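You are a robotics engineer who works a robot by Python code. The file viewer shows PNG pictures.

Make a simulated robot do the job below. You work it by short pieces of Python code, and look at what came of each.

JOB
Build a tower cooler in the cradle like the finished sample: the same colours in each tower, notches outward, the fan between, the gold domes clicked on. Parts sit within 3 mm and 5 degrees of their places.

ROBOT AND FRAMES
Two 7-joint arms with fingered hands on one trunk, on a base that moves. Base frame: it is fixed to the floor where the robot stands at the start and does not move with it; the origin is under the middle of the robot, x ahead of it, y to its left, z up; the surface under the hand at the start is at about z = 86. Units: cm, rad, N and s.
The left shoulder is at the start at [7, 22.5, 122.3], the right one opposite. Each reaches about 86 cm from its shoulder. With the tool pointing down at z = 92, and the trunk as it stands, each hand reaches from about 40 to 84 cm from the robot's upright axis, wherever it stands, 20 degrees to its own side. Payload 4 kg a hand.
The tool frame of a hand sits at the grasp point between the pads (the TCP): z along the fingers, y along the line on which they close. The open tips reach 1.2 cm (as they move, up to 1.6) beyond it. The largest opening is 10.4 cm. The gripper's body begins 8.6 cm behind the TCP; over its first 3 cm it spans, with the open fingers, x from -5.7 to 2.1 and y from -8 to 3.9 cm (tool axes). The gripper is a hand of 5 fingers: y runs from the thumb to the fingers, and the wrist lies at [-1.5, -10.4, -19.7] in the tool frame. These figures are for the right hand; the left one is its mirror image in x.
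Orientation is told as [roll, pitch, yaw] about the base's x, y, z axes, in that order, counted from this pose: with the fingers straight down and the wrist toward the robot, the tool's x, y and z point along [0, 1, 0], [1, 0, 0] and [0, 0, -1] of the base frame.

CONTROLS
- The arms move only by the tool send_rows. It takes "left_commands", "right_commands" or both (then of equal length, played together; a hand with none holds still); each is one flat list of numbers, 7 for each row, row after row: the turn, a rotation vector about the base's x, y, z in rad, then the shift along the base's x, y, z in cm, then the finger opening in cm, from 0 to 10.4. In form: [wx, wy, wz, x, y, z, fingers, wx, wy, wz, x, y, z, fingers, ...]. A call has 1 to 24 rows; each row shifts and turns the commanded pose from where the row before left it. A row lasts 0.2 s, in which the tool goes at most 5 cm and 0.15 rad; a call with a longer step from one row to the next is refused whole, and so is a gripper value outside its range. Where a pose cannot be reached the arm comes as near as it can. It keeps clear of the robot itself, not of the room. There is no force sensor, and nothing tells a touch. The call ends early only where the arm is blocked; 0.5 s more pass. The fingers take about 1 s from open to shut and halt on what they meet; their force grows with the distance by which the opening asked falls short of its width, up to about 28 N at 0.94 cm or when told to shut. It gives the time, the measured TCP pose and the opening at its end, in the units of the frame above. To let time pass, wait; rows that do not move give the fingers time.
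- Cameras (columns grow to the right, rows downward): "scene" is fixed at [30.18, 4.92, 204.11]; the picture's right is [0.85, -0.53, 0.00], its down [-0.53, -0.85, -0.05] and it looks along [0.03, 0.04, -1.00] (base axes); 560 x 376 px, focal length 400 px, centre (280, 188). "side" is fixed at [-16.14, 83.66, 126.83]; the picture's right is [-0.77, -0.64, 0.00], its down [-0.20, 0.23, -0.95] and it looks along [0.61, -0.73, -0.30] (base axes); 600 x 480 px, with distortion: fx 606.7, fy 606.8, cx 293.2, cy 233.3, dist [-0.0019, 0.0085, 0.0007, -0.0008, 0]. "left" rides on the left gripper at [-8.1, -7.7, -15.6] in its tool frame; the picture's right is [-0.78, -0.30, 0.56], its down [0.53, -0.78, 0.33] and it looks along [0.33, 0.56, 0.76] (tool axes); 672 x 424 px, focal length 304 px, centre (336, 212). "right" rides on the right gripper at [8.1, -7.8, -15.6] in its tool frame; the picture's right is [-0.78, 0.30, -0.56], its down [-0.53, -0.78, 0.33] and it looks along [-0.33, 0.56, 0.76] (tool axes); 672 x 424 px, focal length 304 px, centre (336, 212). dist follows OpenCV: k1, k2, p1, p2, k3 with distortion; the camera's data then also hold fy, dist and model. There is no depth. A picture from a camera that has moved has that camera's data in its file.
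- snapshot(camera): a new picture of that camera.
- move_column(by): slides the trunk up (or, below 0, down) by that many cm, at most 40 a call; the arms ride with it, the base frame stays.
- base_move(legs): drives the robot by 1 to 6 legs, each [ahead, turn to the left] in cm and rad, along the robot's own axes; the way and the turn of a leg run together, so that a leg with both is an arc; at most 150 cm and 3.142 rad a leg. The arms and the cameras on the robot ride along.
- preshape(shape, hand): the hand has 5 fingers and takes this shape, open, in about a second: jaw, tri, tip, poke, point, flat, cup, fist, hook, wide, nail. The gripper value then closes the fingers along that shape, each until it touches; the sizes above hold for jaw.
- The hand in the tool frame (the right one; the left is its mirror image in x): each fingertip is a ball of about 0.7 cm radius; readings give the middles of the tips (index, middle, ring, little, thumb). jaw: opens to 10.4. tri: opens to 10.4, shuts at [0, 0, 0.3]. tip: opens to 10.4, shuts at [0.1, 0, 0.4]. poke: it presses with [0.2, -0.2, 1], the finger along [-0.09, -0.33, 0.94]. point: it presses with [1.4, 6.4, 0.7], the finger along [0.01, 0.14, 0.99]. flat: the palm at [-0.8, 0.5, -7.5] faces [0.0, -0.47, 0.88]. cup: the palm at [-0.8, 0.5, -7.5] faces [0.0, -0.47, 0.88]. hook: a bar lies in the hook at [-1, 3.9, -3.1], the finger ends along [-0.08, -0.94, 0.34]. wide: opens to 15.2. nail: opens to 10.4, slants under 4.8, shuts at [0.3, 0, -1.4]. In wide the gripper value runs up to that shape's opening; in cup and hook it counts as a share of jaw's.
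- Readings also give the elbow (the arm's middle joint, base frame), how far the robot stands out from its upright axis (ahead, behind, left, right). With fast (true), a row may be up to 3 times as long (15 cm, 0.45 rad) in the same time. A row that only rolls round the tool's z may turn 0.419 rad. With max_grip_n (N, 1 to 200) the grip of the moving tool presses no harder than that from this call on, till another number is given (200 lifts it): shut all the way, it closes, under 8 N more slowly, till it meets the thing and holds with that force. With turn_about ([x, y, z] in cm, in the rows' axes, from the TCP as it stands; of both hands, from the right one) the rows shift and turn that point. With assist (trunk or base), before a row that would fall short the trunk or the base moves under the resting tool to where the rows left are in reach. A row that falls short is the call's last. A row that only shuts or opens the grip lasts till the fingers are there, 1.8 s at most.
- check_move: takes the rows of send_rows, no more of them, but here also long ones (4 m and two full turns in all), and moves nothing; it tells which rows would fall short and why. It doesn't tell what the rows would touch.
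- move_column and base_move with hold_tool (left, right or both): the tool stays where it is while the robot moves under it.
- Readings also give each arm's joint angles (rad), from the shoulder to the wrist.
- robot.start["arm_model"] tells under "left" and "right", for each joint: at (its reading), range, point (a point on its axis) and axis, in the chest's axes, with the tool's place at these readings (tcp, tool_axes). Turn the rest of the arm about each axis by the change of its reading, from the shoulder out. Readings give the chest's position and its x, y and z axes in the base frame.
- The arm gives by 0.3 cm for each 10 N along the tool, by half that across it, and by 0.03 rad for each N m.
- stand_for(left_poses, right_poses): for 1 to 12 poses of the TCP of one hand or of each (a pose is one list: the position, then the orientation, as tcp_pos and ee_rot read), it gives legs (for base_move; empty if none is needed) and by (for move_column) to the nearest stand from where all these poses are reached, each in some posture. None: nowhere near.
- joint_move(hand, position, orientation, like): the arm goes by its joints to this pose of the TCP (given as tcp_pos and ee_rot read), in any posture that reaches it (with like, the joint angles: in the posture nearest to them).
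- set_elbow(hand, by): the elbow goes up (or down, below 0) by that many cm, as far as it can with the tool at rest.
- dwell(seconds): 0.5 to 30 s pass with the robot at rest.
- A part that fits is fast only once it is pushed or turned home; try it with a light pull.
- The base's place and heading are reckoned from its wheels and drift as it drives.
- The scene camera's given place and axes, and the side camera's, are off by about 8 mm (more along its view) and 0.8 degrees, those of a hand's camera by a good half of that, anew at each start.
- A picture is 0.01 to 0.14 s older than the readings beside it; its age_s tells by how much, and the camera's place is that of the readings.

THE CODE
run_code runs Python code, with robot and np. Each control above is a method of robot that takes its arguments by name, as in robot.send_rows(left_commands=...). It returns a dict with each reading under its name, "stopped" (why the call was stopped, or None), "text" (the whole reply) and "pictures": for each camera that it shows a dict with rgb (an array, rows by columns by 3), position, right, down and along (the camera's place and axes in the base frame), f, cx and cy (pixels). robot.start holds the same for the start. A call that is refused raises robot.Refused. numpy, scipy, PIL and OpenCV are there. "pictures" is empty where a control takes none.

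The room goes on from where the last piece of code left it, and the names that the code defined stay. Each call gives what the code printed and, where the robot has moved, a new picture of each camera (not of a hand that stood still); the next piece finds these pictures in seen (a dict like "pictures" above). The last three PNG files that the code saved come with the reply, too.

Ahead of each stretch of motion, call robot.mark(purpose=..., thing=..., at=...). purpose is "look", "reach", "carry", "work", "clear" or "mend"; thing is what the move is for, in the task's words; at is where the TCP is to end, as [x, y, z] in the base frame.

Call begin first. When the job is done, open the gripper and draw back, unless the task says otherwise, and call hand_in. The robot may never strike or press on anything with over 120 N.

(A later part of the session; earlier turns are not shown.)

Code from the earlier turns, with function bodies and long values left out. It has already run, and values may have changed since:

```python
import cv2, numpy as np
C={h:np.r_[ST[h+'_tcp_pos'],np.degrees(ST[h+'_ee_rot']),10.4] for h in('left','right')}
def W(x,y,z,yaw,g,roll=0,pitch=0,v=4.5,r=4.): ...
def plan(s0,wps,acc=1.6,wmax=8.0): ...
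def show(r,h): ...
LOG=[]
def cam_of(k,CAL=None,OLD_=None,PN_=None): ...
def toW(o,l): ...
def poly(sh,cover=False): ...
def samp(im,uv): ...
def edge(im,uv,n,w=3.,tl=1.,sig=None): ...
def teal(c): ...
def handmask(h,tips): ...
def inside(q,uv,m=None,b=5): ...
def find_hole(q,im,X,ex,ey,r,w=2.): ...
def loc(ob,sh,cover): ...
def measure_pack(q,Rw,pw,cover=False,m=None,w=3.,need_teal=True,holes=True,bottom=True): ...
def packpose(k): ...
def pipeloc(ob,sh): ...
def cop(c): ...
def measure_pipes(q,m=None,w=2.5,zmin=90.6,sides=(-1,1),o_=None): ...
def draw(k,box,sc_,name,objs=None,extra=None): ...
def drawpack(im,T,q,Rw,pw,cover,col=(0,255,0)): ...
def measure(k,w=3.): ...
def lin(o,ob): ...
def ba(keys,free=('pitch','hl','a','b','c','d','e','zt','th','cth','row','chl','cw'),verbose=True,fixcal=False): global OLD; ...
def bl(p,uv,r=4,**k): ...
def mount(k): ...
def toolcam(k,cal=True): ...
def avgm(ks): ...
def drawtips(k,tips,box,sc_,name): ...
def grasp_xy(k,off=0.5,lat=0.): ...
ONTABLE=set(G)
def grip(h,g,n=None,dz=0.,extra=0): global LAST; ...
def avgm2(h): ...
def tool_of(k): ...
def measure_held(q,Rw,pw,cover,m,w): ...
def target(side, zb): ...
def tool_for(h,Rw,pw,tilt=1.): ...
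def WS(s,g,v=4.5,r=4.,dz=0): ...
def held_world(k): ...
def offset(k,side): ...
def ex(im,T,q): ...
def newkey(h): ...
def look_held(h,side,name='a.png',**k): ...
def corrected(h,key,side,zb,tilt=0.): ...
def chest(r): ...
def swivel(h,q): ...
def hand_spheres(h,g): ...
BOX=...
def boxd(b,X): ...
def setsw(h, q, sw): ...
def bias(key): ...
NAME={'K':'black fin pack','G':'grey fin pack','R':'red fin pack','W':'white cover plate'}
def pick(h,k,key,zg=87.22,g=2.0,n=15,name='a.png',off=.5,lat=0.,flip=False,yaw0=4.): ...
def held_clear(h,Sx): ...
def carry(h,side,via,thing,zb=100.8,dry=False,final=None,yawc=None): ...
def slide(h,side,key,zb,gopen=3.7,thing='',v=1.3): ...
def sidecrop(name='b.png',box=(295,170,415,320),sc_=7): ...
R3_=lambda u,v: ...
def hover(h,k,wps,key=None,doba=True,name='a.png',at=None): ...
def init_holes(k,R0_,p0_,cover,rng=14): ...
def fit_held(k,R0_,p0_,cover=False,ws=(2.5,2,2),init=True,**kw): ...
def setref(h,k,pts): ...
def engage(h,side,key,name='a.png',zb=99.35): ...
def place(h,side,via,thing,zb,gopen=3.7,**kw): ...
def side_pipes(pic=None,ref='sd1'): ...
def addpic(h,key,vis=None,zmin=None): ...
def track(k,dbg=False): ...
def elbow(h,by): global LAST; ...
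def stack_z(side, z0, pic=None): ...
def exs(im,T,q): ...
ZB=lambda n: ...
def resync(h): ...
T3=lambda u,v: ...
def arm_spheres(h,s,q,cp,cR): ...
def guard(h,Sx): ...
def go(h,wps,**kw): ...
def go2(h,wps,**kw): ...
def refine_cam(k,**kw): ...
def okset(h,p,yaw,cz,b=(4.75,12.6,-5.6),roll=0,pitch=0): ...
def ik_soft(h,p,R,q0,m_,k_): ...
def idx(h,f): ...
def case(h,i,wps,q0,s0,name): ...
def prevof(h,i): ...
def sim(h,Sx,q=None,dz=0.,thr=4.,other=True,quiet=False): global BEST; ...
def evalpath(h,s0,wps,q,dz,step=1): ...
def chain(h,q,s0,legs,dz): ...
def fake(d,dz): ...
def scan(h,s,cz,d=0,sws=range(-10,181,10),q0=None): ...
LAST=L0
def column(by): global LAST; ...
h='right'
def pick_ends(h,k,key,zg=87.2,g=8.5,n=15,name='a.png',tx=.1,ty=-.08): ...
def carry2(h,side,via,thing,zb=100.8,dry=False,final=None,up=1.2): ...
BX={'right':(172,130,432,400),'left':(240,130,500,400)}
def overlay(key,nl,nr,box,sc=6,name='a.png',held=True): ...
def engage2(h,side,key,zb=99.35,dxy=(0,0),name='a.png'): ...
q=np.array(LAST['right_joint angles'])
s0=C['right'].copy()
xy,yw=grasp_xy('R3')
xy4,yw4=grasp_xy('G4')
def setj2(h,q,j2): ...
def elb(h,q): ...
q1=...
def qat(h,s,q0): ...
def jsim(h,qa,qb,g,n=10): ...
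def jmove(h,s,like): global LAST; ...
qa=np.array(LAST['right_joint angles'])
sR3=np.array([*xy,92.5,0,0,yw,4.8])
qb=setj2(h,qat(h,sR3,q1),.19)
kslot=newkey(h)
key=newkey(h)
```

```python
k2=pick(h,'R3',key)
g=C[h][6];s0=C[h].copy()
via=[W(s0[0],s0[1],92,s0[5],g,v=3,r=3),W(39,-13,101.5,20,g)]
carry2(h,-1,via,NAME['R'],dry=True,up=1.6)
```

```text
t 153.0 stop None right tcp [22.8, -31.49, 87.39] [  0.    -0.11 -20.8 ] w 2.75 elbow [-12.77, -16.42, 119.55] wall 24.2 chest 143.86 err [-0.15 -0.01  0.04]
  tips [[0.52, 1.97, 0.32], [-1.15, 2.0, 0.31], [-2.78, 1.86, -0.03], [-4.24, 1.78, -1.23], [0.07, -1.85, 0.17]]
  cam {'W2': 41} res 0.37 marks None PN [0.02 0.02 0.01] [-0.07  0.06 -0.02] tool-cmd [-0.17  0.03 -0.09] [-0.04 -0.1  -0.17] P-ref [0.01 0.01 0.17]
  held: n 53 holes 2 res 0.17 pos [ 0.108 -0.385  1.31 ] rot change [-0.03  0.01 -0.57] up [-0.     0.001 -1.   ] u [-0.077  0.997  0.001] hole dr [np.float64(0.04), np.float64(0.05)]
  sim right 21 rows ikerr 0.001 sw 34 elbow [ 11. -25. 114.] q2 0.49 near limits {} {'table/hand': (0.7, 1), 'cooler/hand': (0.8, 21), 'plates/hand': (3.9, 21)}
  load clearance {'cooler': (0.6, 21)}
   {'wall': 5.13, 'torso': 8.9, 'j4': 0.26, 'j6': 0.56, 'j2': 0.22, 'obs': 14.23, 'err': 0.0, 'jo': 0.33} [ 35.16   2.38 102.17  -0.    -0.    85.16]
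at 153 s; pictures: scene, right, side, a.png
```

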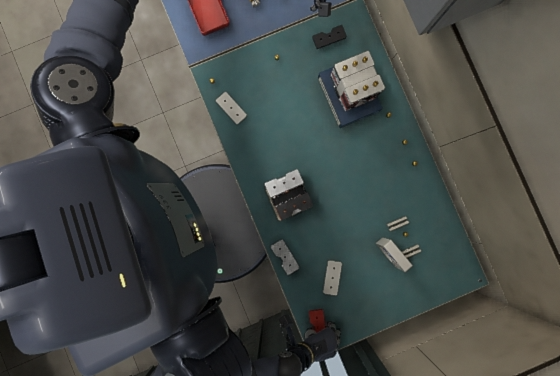

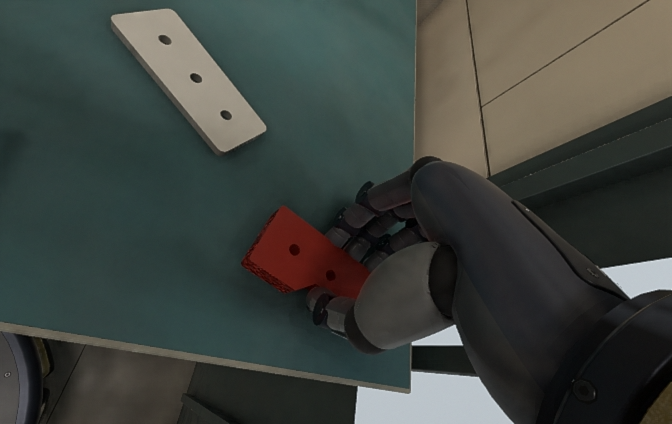

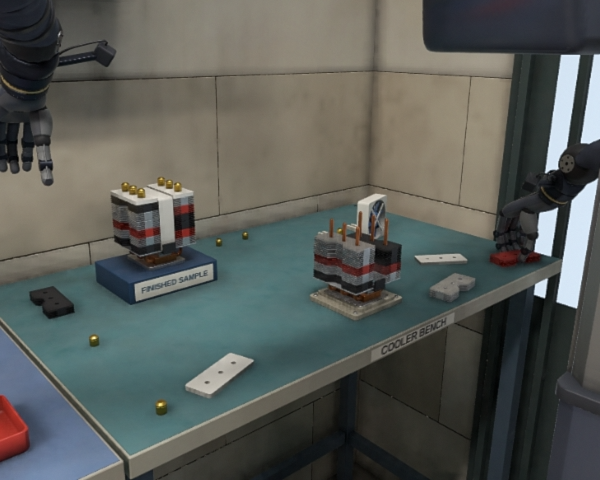

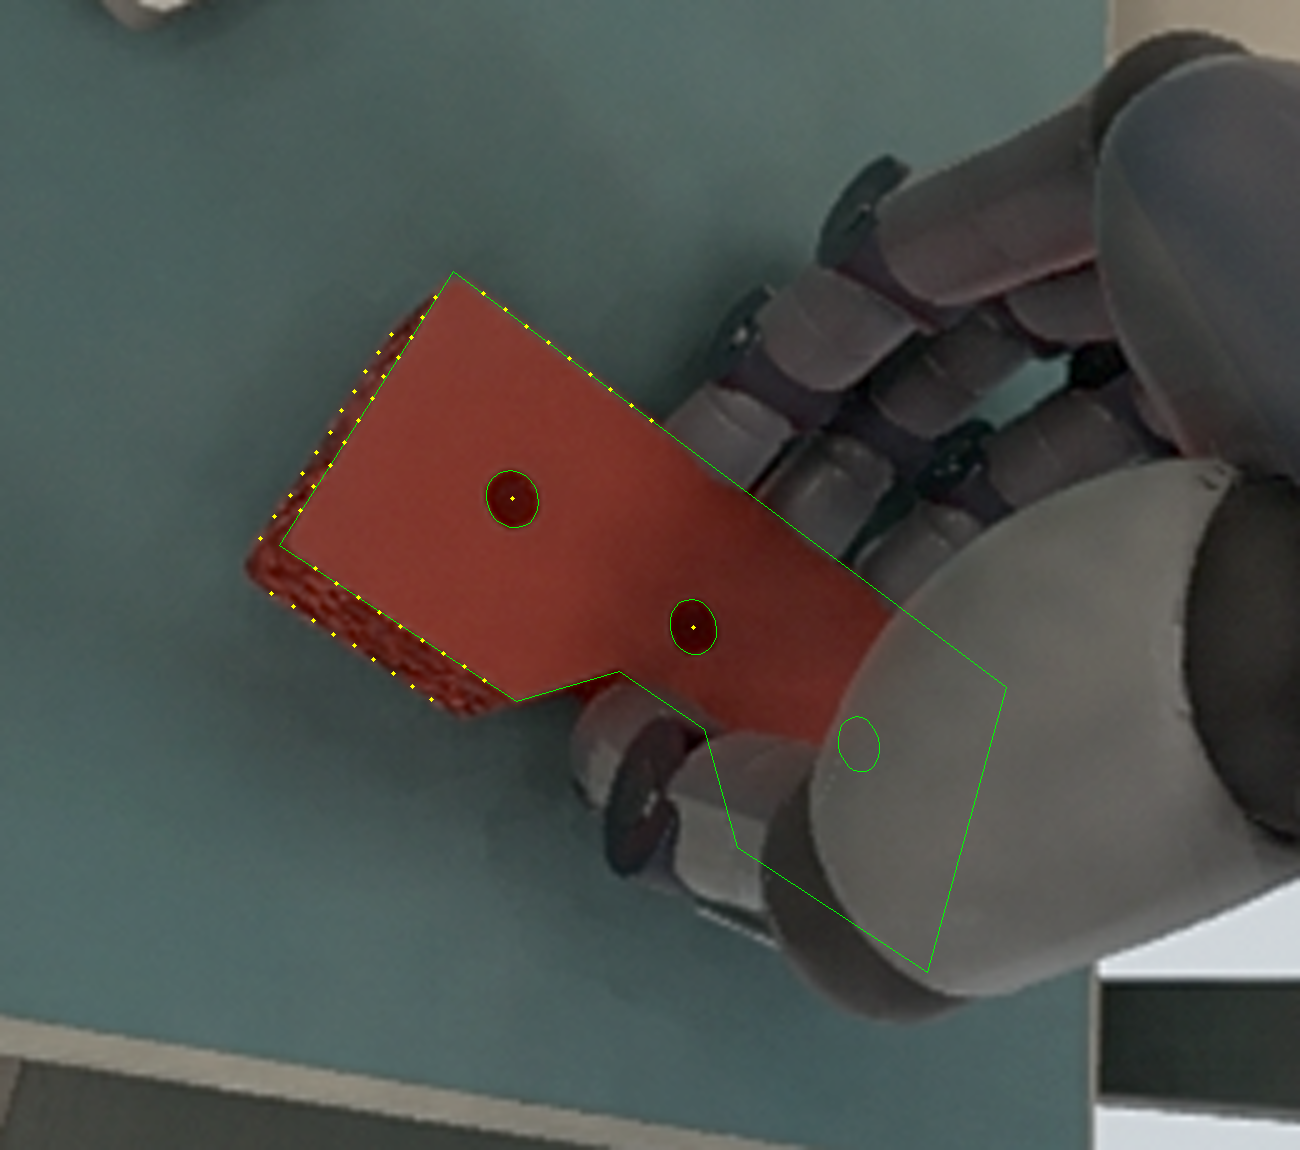

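```python
def place2(h,side,via,thing,zb,gopen=3.45,init=True,**kw):
    carry2(h,side,via,thing,final=zb+1.3,**kw)
    key,(d,e)=look_held(h,side,name='c.png',sz=.1,init=init,box=BX[h])
    if np.linalg.norm(d[:2])>.7 or np.degrees(np.linalg.norm(e[:2]))>2.5: print('CHECK before engaging');return key,False
    key,ok=engage2(h,side,key)
    if ok: slide(h,side,key,zb,thing=thing,gopen=gopen)
    sidecrop();return key,ok
key,ok=place2(h,-1,via,NAME['R'],ZB(5),up=1.6)
```

```text
sim right 21 rows ikerr 0.001 sw 34 elbow [ 11. -25. 114.] q2 0.49 near limits {} {'table/hand': (0.7, 1), 'cooler/hand': (0.8, 21), 'plates/hand': (3.9, 21)}
  load clearance {'cooler': (0.6, 21)}
   {'wall': 5.13, 'torso': 8.9, 'j4': 0.26, 'j6': 0.56, 'j2': 0.22, 'obs': 14.23, 'err': 0.0, 'jo': 0.33} [ 35.16   2.38 102.17  -0.    -0.    85.16]
 t 157.6 stop None right tcp [35.18, 2.3, 102.28] [ 0.23  0.   84.86] w 2.7 elbow [10.96, -25.24, 114.3] wall 19.1 chest 143.94 err [ 0.02 -0.08  0.11]
  cam {'P': 4, 'W1': 23, 'G4': 21} res 0.54 marks [ 0.2  0.3  0.6 -0.2 -0.3  0.1 -0.  -0.2 -0.7  0.2 -0.2 -0.2  0.   0.5] PN [-0.03 -0.02  0.07] [-0.03 -0.02  0.03] tool-cmd [-0.05  0.   -0.02] [ 0.07  0.17 -0.2 ] P-ref [-0.04  0.03  0.31]
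  held: n 55 holes 2 res 0.25 pos [ 0.069 -0.451  1.283] rot change [0.46 0.3  0.53] up [-0.006  0.009 -1.   ] u [-0.046  0.999  0.01 ] hole dr [np.float64(-0.03), np.float64(0.01)]
  need shift [-0.016  0.128] turn [ 0.44 -0.54 -1.46] bottom z 100.87
 t 159.0 stop None right tcp [35.33, 2.54, 100.79] [ 0.23  0.11 83.82] w 2.7 elbow [10.7, -24.82, 114.56] wall 19.5 chest 143.94 err [0.17 0.03 0.14]
  cam {'P': 3, 'W1': 22, 'G4': 17} res 0.44 marks [ 0.5 -0.  -0.1  0.   0.1 -0.4 -0.4  0.1 -0.1 -0.1  0.1  0.5] PN [ 0.02 -0.04  0.02] [-0.05  0.1   0.04] tool-cmd [0.05 0.01 0.01] [0.04 0.17 0.27] P-ref [-0.03  0.05  0.3 ]
  held: n 55 holes 2 res 0.27 pos [ 0.098 -0.451  1.261] rot change [-0.75  0.7  -0.31] up [-0.018 -0.004 -1.   ] u [-0.041  0.999 -0.003] hole dr [np.float64(-0.1), np.float64(-0.02)]
  need shift [-0.065  0.006] turn [-0.36 -1.16 -0.79] bottom z 99.40
  engaged True
 t 160.5 stop None right tcp [35.33, 2.49, 97.33] [ 0.23  0.11 83.82] w 2.63 elbow [9.38, -24.78, 114.17] wall 19.3 chest 143.94 err [ 0.17 -0.02  0.26]
 t 161.7 stop None right tcp [35.36, 2.5, 97.34] [ 0.23  0.11 83.82] w 3.46 elbow [9.38, -24.78, 114.17] wall 19.3 chest 143.94 err [ 0.2  -0.01  0.27]
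  tips [[0.61, 2.38, 0.43], [-1.15, 2.39, 0.28], [-2.82, 2.37, 0.03], [-4.25, 2.72, -1.1], [-0.01, -2.45, 0.27]]
at 162 s; pictures: scene, right, side, c.png, a.png, b.png
```

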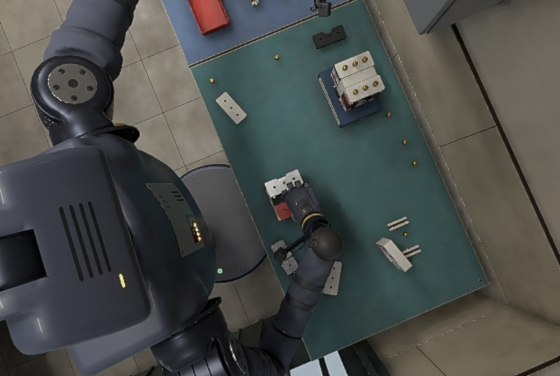

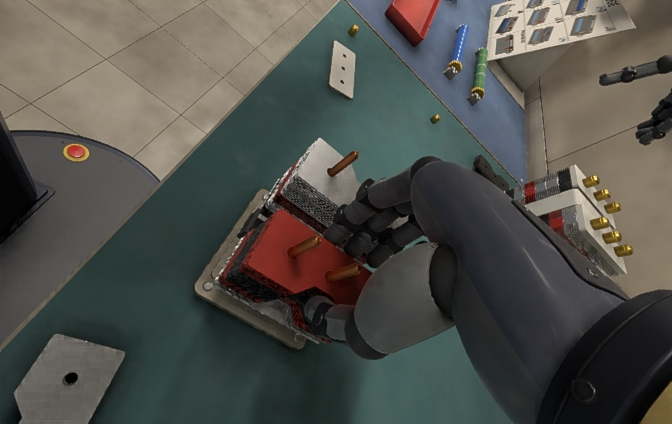

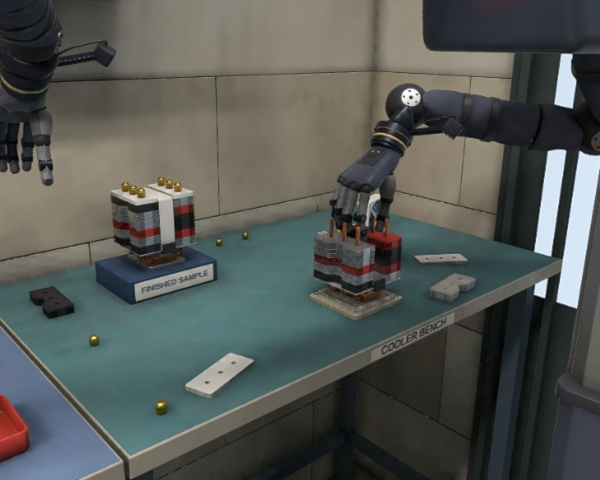

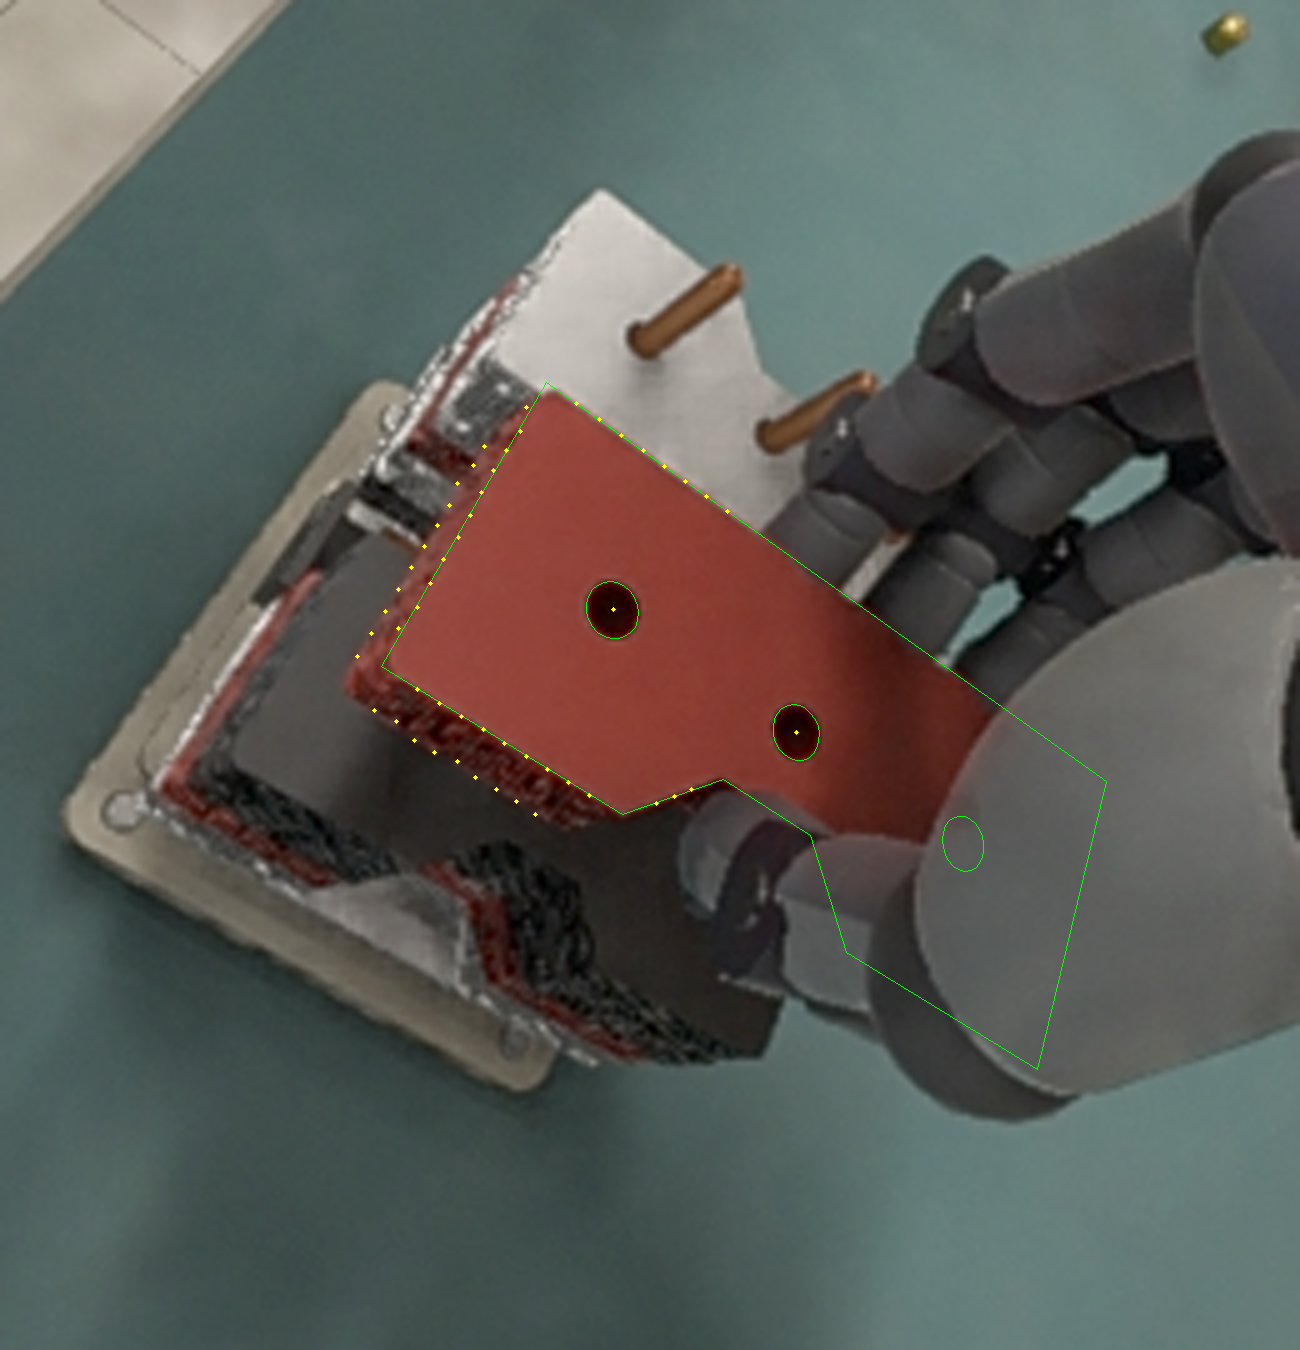

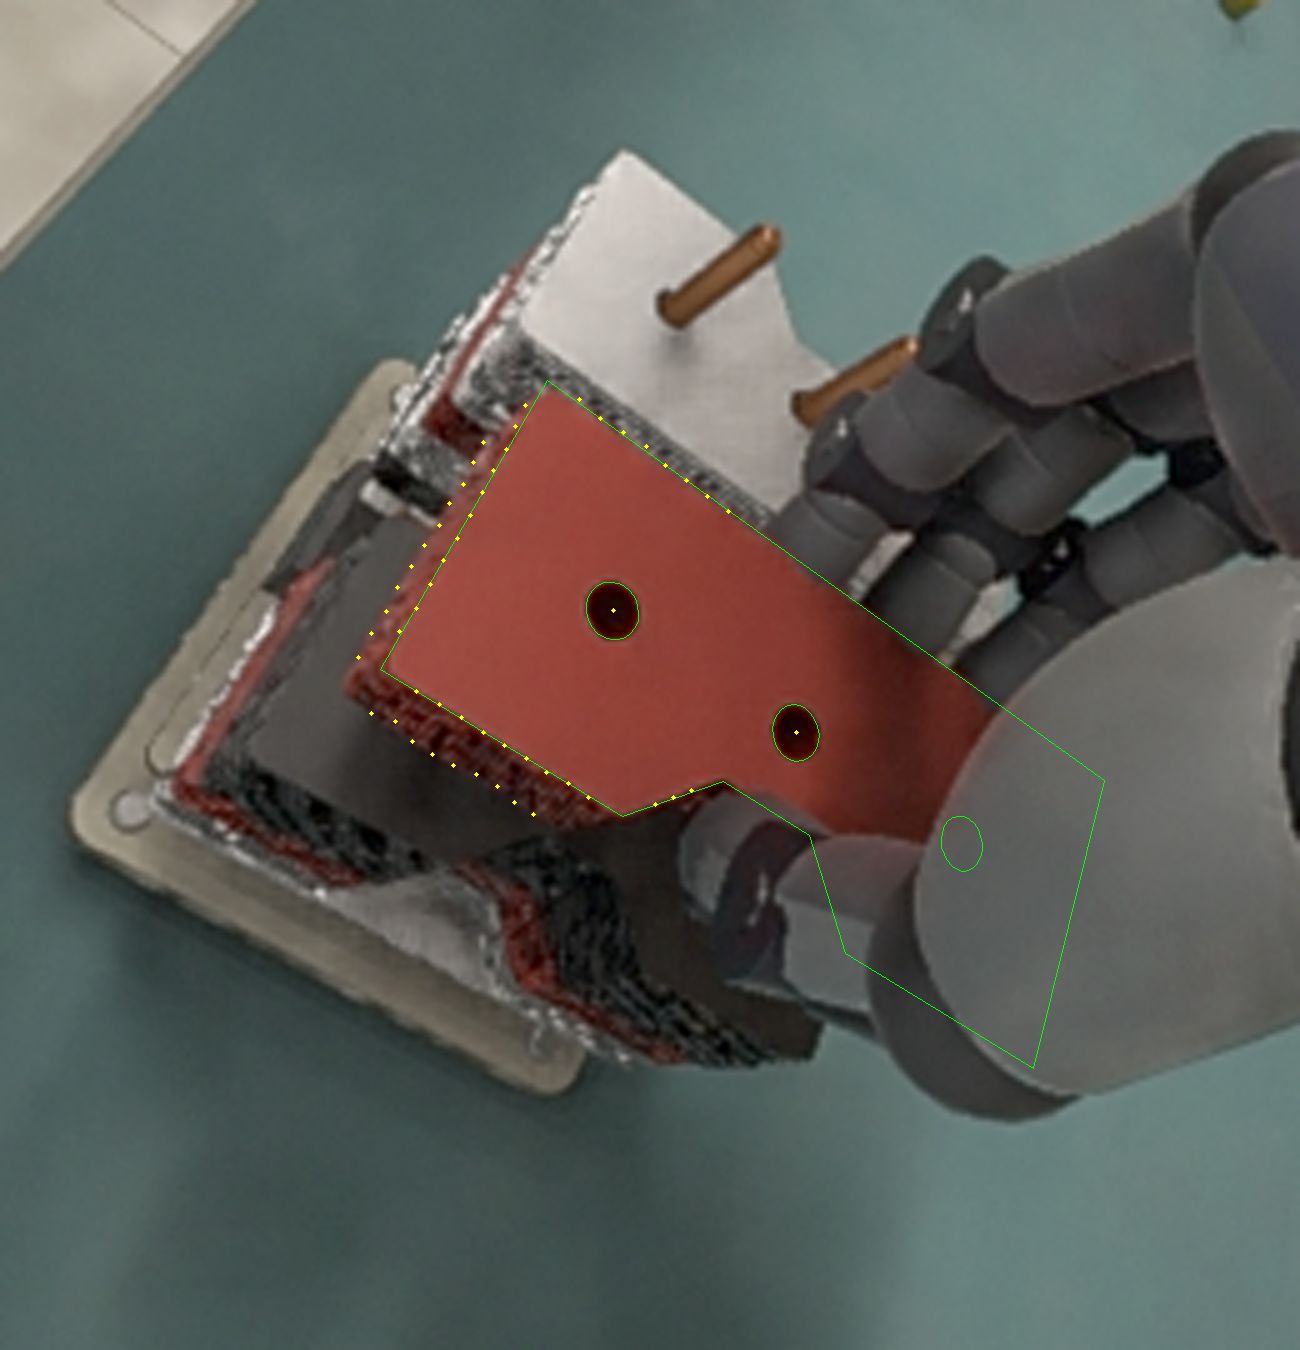

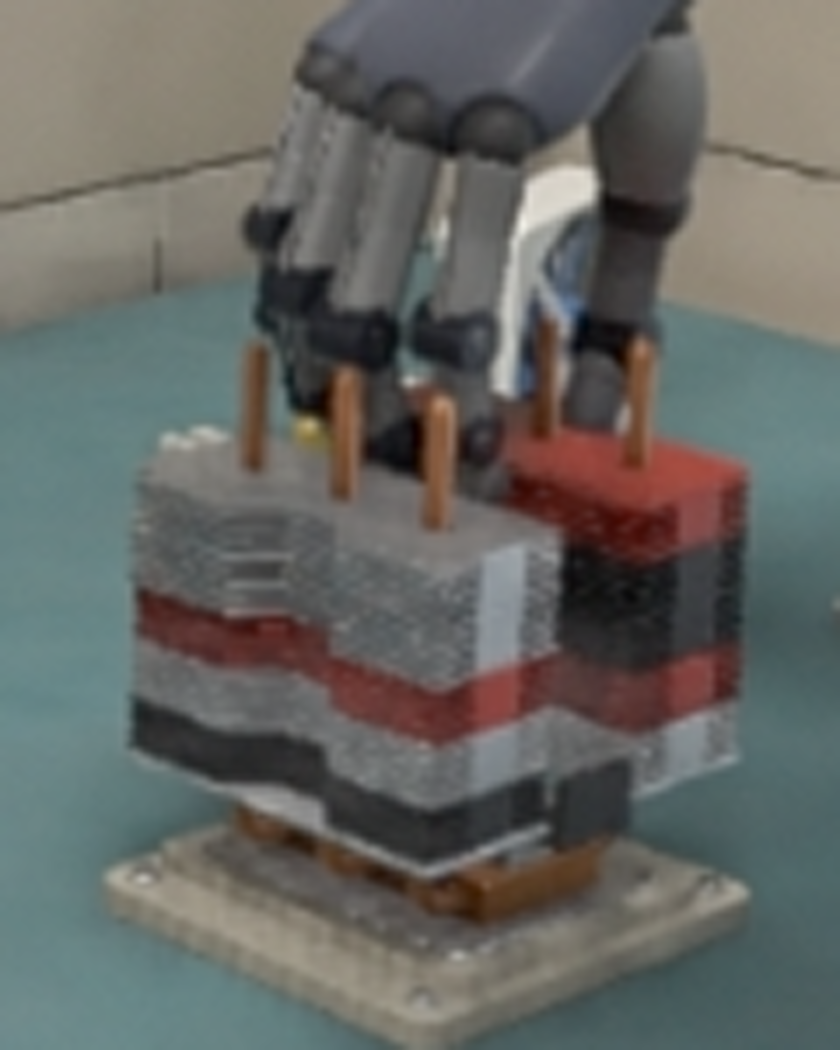

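```python
s0=C[h].copy();q=np.array(LAST['right_joint angles'])
wps=[W(s0[0],s0[1],102.6,s0[5],3.45,v=3,r=1.8),W(34,-7,101.5,35,4.2),W(*xy4,93.5,yw4,4.8,r=2.5),W(*xy4,91.5,yw4,4.8,v=2)]
sim(h,plan(s0,wps));print(evalpath(h,s0,wps,q,0))
key=hover(h,'G4',wps,doba=False);print(LAST['right_joint angles'])
```

```text
sim right 16 rows ikerr 0.001 sw -4 elbow [-14.  -9. 121.] q2 0.03 near limits {4: 0.16} {'cooler/hand': (-3.3, 1), 'cooler/palm': (3.3, 1), 'plates/hand': (-0.7, 1), 'torso/elbow': (2.6, 16)}
(array([-0.862,  0.04 , -0.045,  2.179,  0.01 , -0.672, -0.03 ]), {'wall': 6.07, 'torso': 2.9, 'j4': 0.16, 'j6': 0.6, 'j2': 0.04, 'obs': 10.99, 'err': 0.0, 'jo': 0.28}, 16)
 t 165.2 stop None right tcp [25.82, -9.27, 91.5] [ 0.06 -0.23 -1.15] w 4.76 elbow [-13.94, -12.93, 121.14] wall 27.5 chest 143.99 err [ 0.13 -0.15  0.  ]
  cam {'G4': 29} res 0.36 marks None PN [0.01 0.01 0.  ] [-0.04  0.05 -0.03] tool-cmd [ 0.05 -0.08 -0.16] [-0.01 -0.2  -0.29] P-ref [0.01 0.   0.09]
[-0.85, 0.157, -0.11, 2.173, -0.084, -0.668, 0.168]
at 165 s; pictures: scene, right, side, a.png
```

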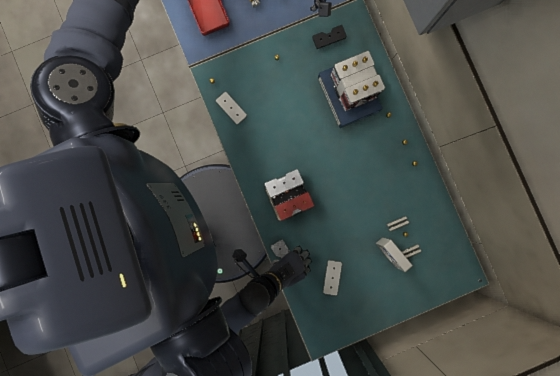

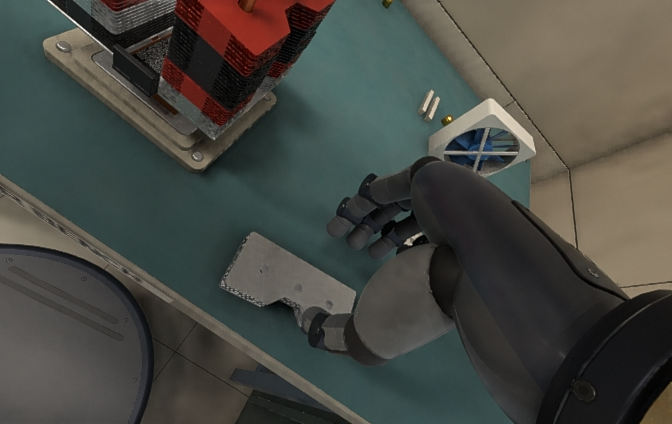

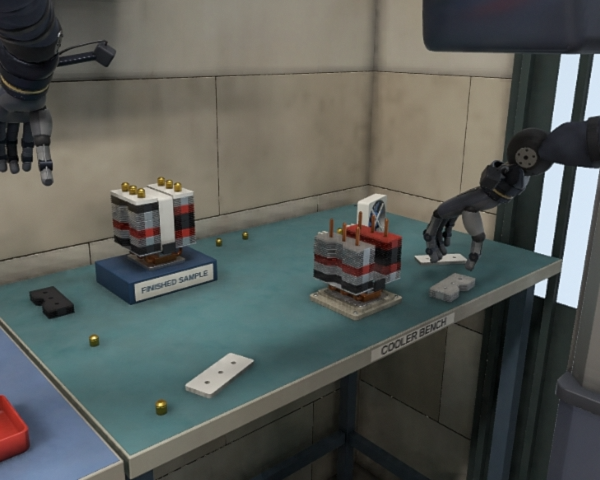

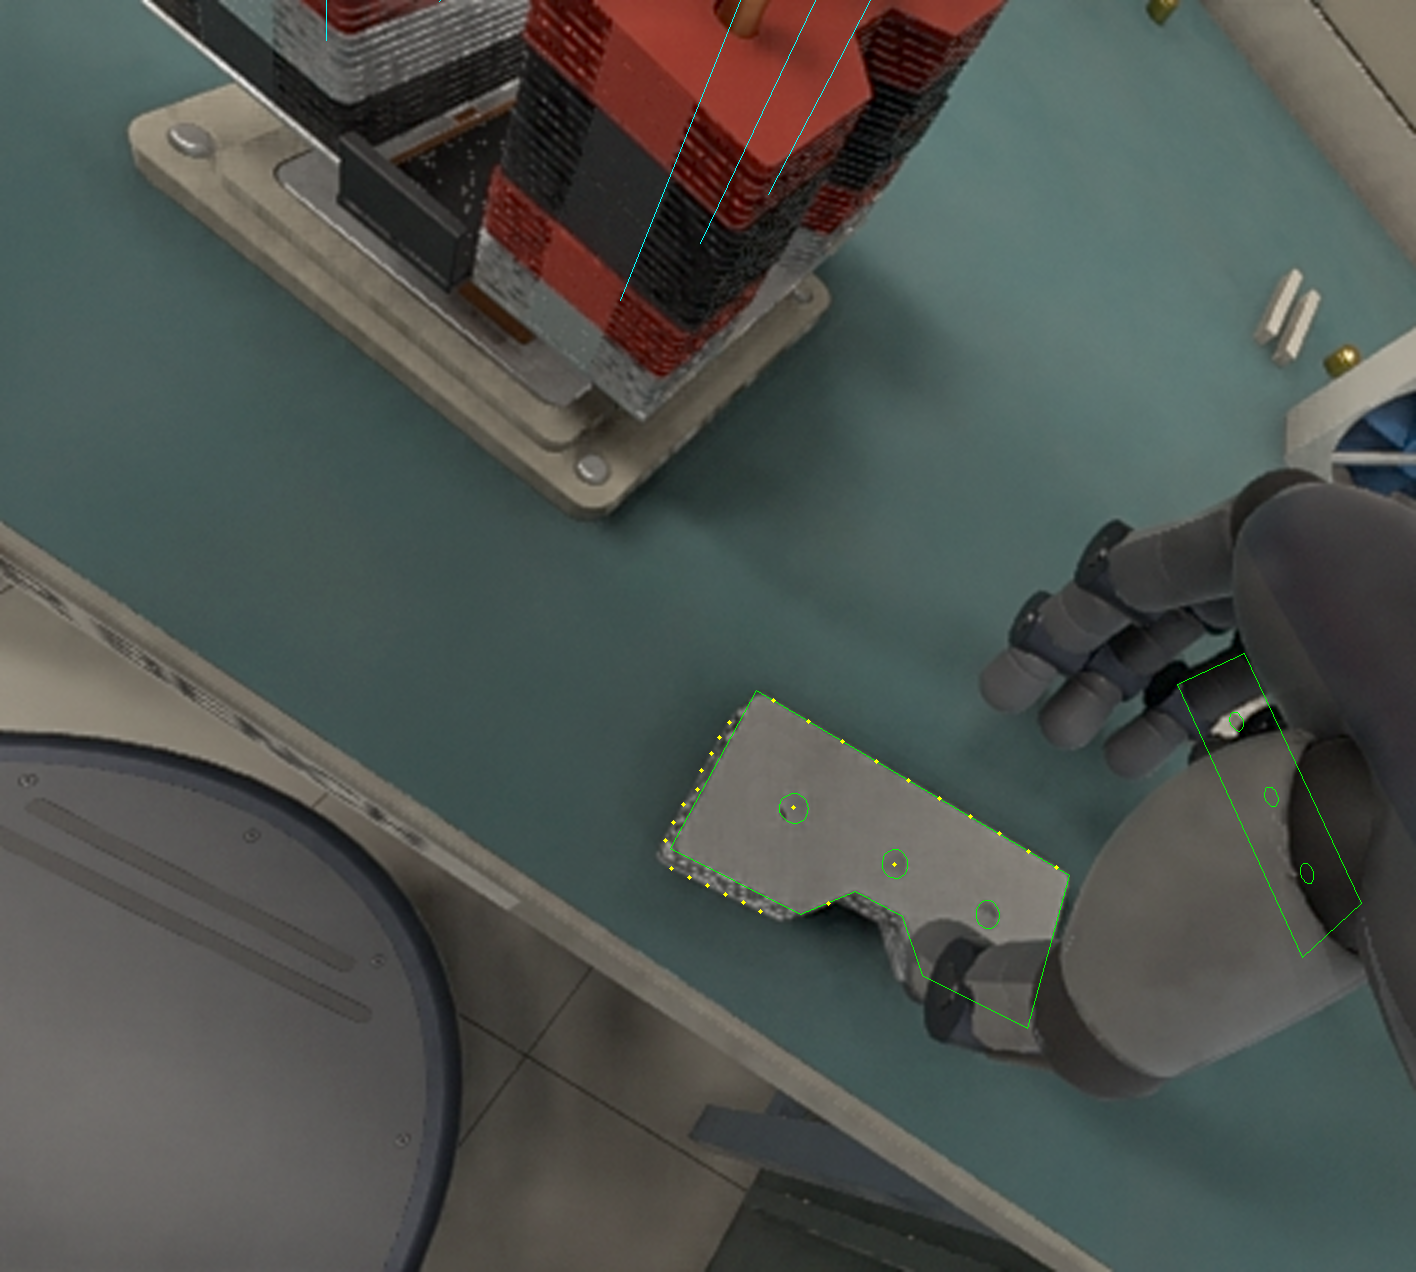

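```python
kG4=key
k2=pick(h,'G4',key)
g=C[h][6];s0=C[h].copy()
for via in([W(s0[0],s0[1],92,s0[5],g,v=3,r=3),W(34,-8,101.5,35,g)],[W(s0[0],s0[1],91,s0[5],g,v=3,r=3),W(35,-7,102,25,g)],[W(s0[0],s0[1],91,s0[5],g,v=3,r=3),W(31,-6,102,30,g)]):
    carry2(h,-1,via,NAME['G'],dry=True,up=1.6)
```

```text
t 167.5 stop None right tcp [25.73, -9.09, 87.36] [-0.11 -0.11 -0.52] w 2.86 elbow [-12.88, -15.43, 120.02] wall 25.2 chest 143.94 err [ 0.09 -0.05 -0.02]
  tips [[0.61, 2.0, 0.41], [-1.06, 1.98, 0.34], [-2.75, 1.98, -0.05], [-4.32, 1.96, -1.15], [0.11, -1.99, 0.18]]
  cam {} res -1.00 marks None PN [0. 0. 0.] [0. 0. 0.] tool-cmd [ 0.01  0.1  -0.07] [-0.08 -0.15 -0.02] P-ref [0. 0. 0.]
  holes weak [np.float32(0.015966393), np.float32(0.13461764)]
  held: n 55 holes 2 res 0.34 pos [-0.111 -0.485  1.387] rot change [-0.9   0.02 -0.7 ] up [-0.002 -0.013 -1.   ] u [-0.062  0.998 -0.013] hole dr [np.float64(-0.93), np.float64(-0.29)]
  sim right 17 rows ikerr 0.001 sw 48 elbow [ 14. -30. 118.] q2 0.67 near limits {4: 0.17} {'table/hand': (0.7, 1), 'ribs/elbow': (-0.7, 9), 'rwall/elbow': (2.6, 9), 'ribs/fore': (3.4, 9), 'cooler/hand': (0.9, 17)}
  load clearance {'cooler': (0.6, 17)}
   {'wall': -0.85, 'torso': 8.39, 'j4': 0.17, 'j6': 0.76, 'j2': 0.23, 'obs': 12.35, 'err': 0.0, 'jo': 0.32} [ 34.94   2.49 102.25  -0.     0.    84.11]
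  sim right 18 rows ikerr 0.001 sw 46 elbow [ 13. -30. 117.] q2 0.64 near limits {4: 0.15} {'table/hand': (0.7, 1), 'ribs/elbow': (1.9, 10), 'cooler/hand': (0.9, 18)}
  load clearance {'plates': (2.9, 5), 'cooler': (0.6, 18)}
   {'wall': 1.78, 'torso': 8.39, 'j4': 0.15, 'j6': 0.73, 'j2': 0.23, 'obs': 12.32, 'err': 0.0, 'jo': 0.34} [ 34.94   2.49 102.25  -0.     0.    84.11]
  sim right 17 rows ikerr 0.001 sw 47 elbow [ 14. -30. 118.] q2 0.65 near limits {4: 0.09} {'table/hand': (0.7, 1), 'ribs/elbow': (0.7, 9), 'cooler/hand': (0.9, 17)}
  load clearance {'plates': (2.7, 5), 'cooler': (0.6, 17)}
   {'wall': 0.6, 'torso': 6.92, 'j4': 0.09, 'j6': 0.75, 'j2': 0.23, 'obs': 12.35, 'err': 0.0, 'jo': 0.33} [ 34.94   2.49 102.25  -0.     0.    84.11]
at 168 s; pictures: scene, right, side, a.png
```

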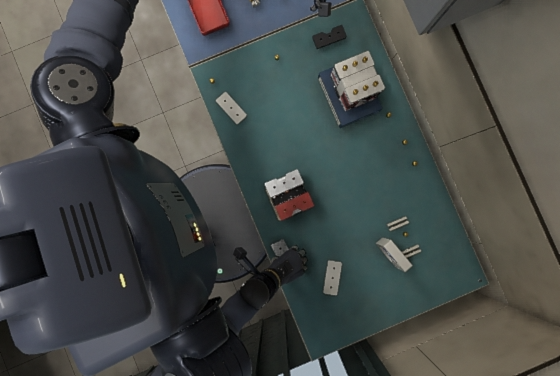

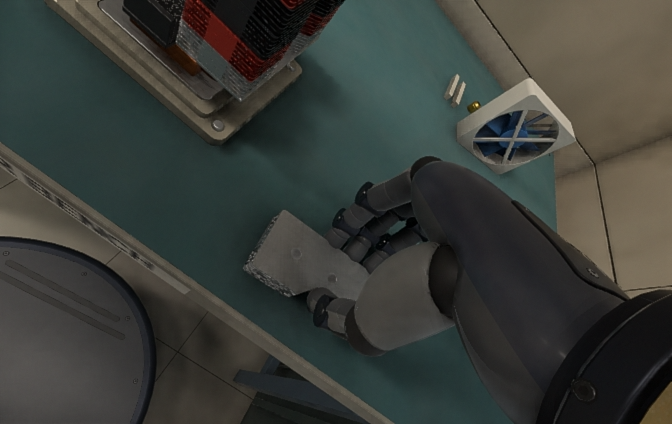

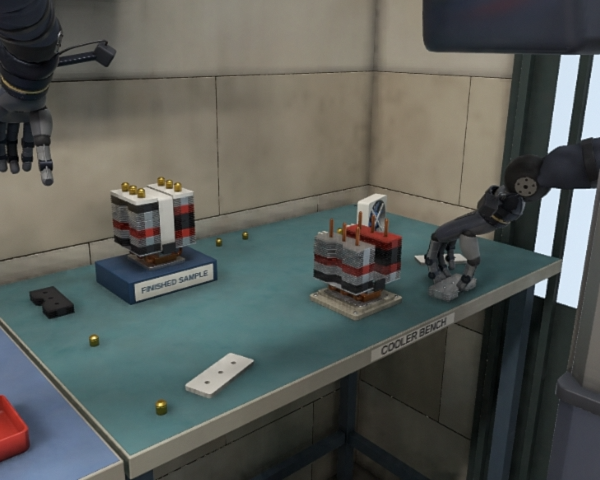

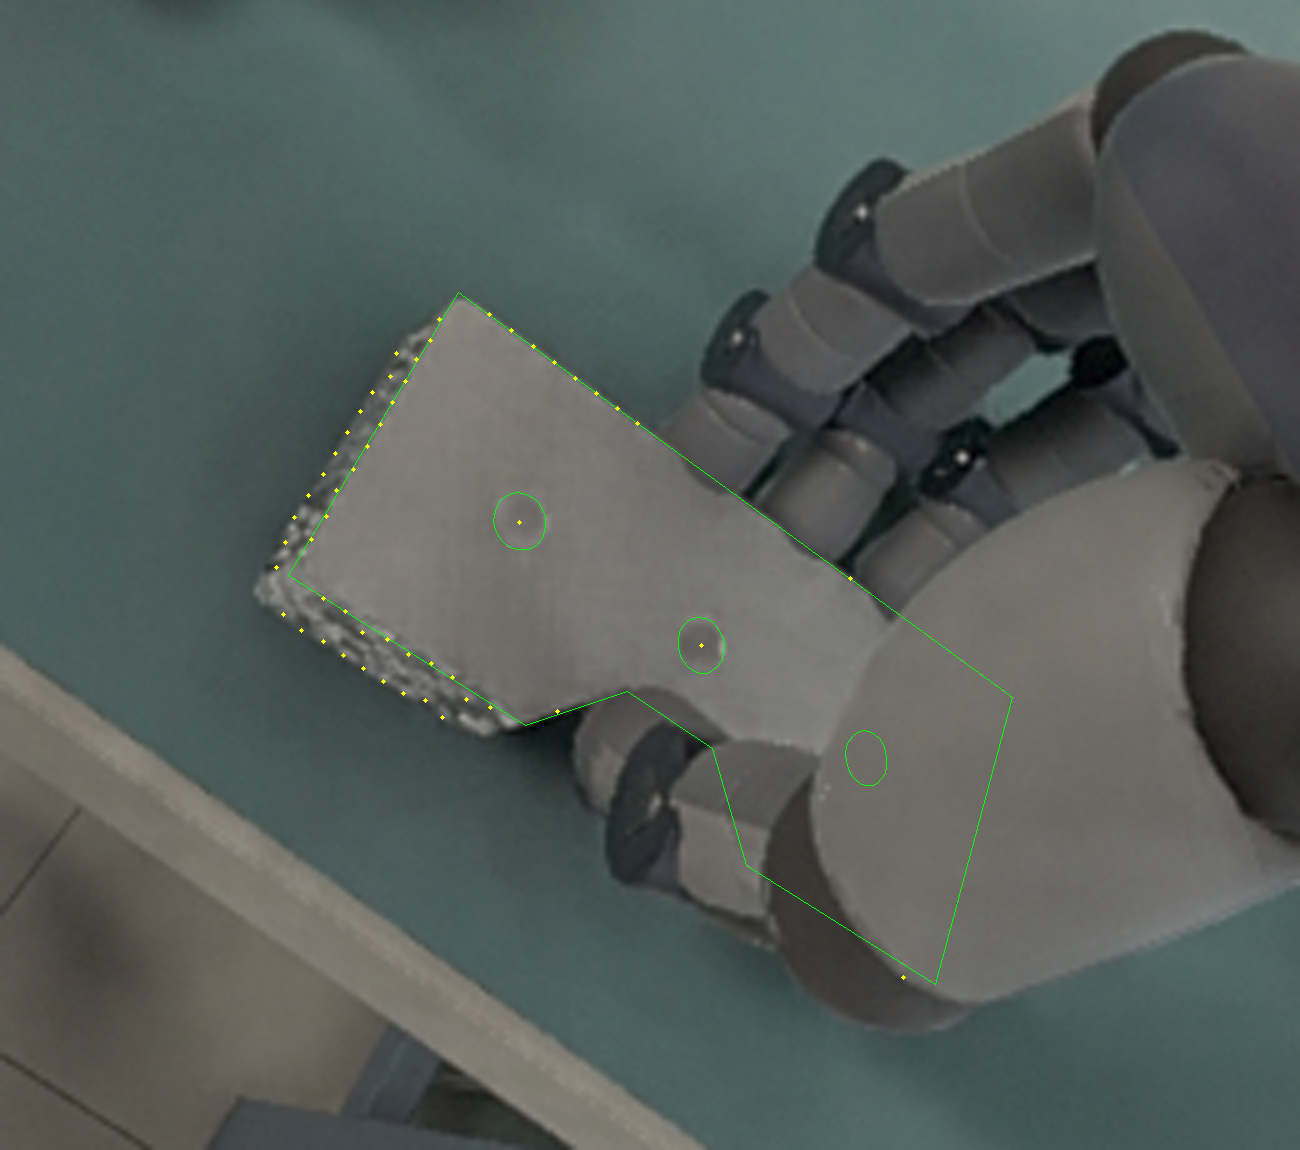

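```python
q=np.array(LAST['right_joint angles']);Rt,pt=target(-1,100.8);sE=tool_for(h,Rt,pt,tilt=0);res_=[]
for x in(33,37,41):
  for y in(-8,-4):
    for yw_ in(0,12,25):
      for z in(98,102.5):
        if y>-5 and z<100: continue
        via=[W(s0[0],s0[1],91,s0[5],g,v=3,r=3)]+([W(x-3,-9,99,yw_*.7,g)] if y>-5 else [])+[W(x,y,z,yw_,g)];wps=via+[WS(sE,g,dz=1.6,r=1,v=3.5),WS(sE,g,v=.6)]
        qq,m,n=evalpath(h,s0,wps,q,0);res_.append((m['wall'],x,y,z,yw_,n,m['j4'],m['j2'],round(swivel(h,qq))))
for r_ in sorted(res_,reverse=True)[:12]:print(r_)
```

```text
(6.49, 41, -4, 102.5, 0, 23, 0.22, 0.17, 38)
(6.1, 37, -4, 102.5, 0, 22, 0.14, 0.18, 39)
(5.91, 41, -8, 102.5, 0, 22, 0.21, 0.23, 39)
(5.66, 33, -4, 102.5, 0, 22, 0.07, 0.18, 40)
(5.35, 41, -4, 102.5, 12, 21, 0.24, 0.23, 42)
(5.13, 37, -8, 102.5, 0, 22, 0.14, 0.23, 40)
(4.91, 41, -8, 98, 0, 22, 0.29, 0.23, 42)
(4.85, 37, -4, 102.5, 12, 21, 0.15, 0.23, 42)
(4.49, 41, -8, 102.5, 12, 20, 0.23, 0.23, 42)
(4.27, 33, -4, 102.5, 12, 20, 0.08, 0.23, 43)
(4.2, 41, -4, 102.5, 25, 19, 0.27, 0.23, 45)
(4.18, 33, -8, 102.5, 0, 21, 0.06, 0.23, 41)
at 168 s; pictures: none, as the robot has not moved
```

```python
via=[W(s0[0],s0[1],90.5,s0[5],g,v=3,r=2.5),W(34,-10,97.5,3,g),W(39,-5,102.6,10,g)]
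carry2(h,-1,via,NAME['G'],dry=True,up=1.6)
m=evalpath(h,s0,via+[WS(sE,g,dz=1.6,r=1,v=3.5),WS(sE,g,v=.6)],q,0)[1]
if m['wall']>4: key,ok=place2(h,-1,via,NAME['G'],ZB(6),up=1.6,init=False)
```

```text
sim right 21 rows ikerr 0.001 sw 41 elbow [ 12. -28. 116.] q2 0.58 near limits {4: 0.19} {'table/hand': (0.7, 1), 'cooler/hand': (0.9, 21)}
  load clearance {'plates': (2.6, 6), 'cooler': (0.6, 21)}
   {'wall': 5.19, 'torso': 7.9, 'j4': 0.19, 'j6': 0.66, 'j2': 0.23, 'obs': 12.34, 'err': 0.0, 'jo': 0.34} [ 34.94   2.49 102.25  -0.     0.    84.11]
  sim right 21 rows ikerr 0.001 sw 41 elbow [ 12. -28. 116.] q2 0.58 near limits {4: 0.19} {'table/hand': (0.7, 1), 'cooler/hand': (0.9, 21)}
  load clearance {'plates': (2.6, 6), 'cooler': (0.6, 21)}
   {'wall': 5.19, 'torso': 7.9, 'j4': 0.19, 'j6': 0.66, 'j2': 0.23, 'obs': 12.34, 'err': 0.0, 'jo': 0.34} [ 34.94   2.49 102.25  -0.     0.    84.11]
 t 172.2 stop None right tcp [35.02, 2.46, 102.28] [ 0.   -0.11 84.11] w 2.78 elbow [12.59, -28.2, 116.06] wall 16.4 chest 143.96 err [ 0.08 -0.03  0.03]
  cam {'P': 3, 'W1': 23} res 0.42 marks [ 0.2  0.1  0.1  0.1  0.  -0.5 -0.8  0.   0.  -0.2 -0.   0.1] PN [-0.06  0.03  0.06] [-0.05 -0.03 -0.08] tool-cmd [ 0.02 -0.09 -0.08] [ 0.06 -0.03  0.02] P-ref [-0.03  0.05  0.18]
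  held: n 53 holes 2 res 0.46 pos [-0.154 -0.472  1.428] rot change [ 1.29  0.06 -1.57] up [-0.003  0.01  -1.   ] u [-0.035  0.999  0.01 ] hole dr [np.float64(-0.07), np.float64(0.03)]
  need shift [-0.091  0.174] turn [ 0.47 -0.2  -1.41] bottom z 100.74
 t 173.6 stop None right tcp [34.97, 2.67, 100.92] [ 0.   -0.11 82.74] w 2.78 elbow [11.81, -28.0, 116.04] wall 16.5 chest 143.96 err [ 0.11 -0.    0.07]
  cam {'P': 3, 'W1': 23} res 0.84 marks [ 0.7 -0.   0.2 -0.  -0.1 -0.8 -0.9  0.3 -0.2 -0.2  0.1  0.3] PN [-0.04 -0.05  0.03] [ 0.02 -0.05  0.06] tool-cmd [ 0.07 -0.11 -0.08] [ 0.07 -0.02  0.07] P-ref [-0.04  0.03  0.24]
  held: n 53 holes 2 res 0.34 pos [-0.096 -0.513  1.378] rot change [ 0.76  1.39 -0.47] up [-0.027  0.023 -0.999] u [-0.026  0.999  0.024] hole dr [np.float64(-0.1), np.float64(-0.01)]
  need shift [0.017 0.023] turn [ 1.03 -1.68 -0.47] bottom z 99.40
  engaged True
 t 174.7 stop None right tcp [34.96, 2.69, 98.7] [ 0.11 -0.11 82.79] w 2.61 elbow [11.35, -27.48, 115.56] wall 17.0 chest 143.96 err [0.1  0.02 0.02]
 t 175.9 stop None right tcp [34.97, 2.68, 98.73] [ 0.   -0.11 82.74] w 3.41 elbow [11.35, -27.48, 115.56] wall 17.0 chest 143.96 err [0.11 0.01 0.05]
  tips [[0.63, 2.33, 0.41], [-1.12, 2.34, 0.38], [-2.77, 2.4, -0.07], [-4.28, 2.71, -1.19], [-0.06, -2.47, 0.25]]
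at 176 s; pictures: scene, right, side, c.png, a.png, b.png
```

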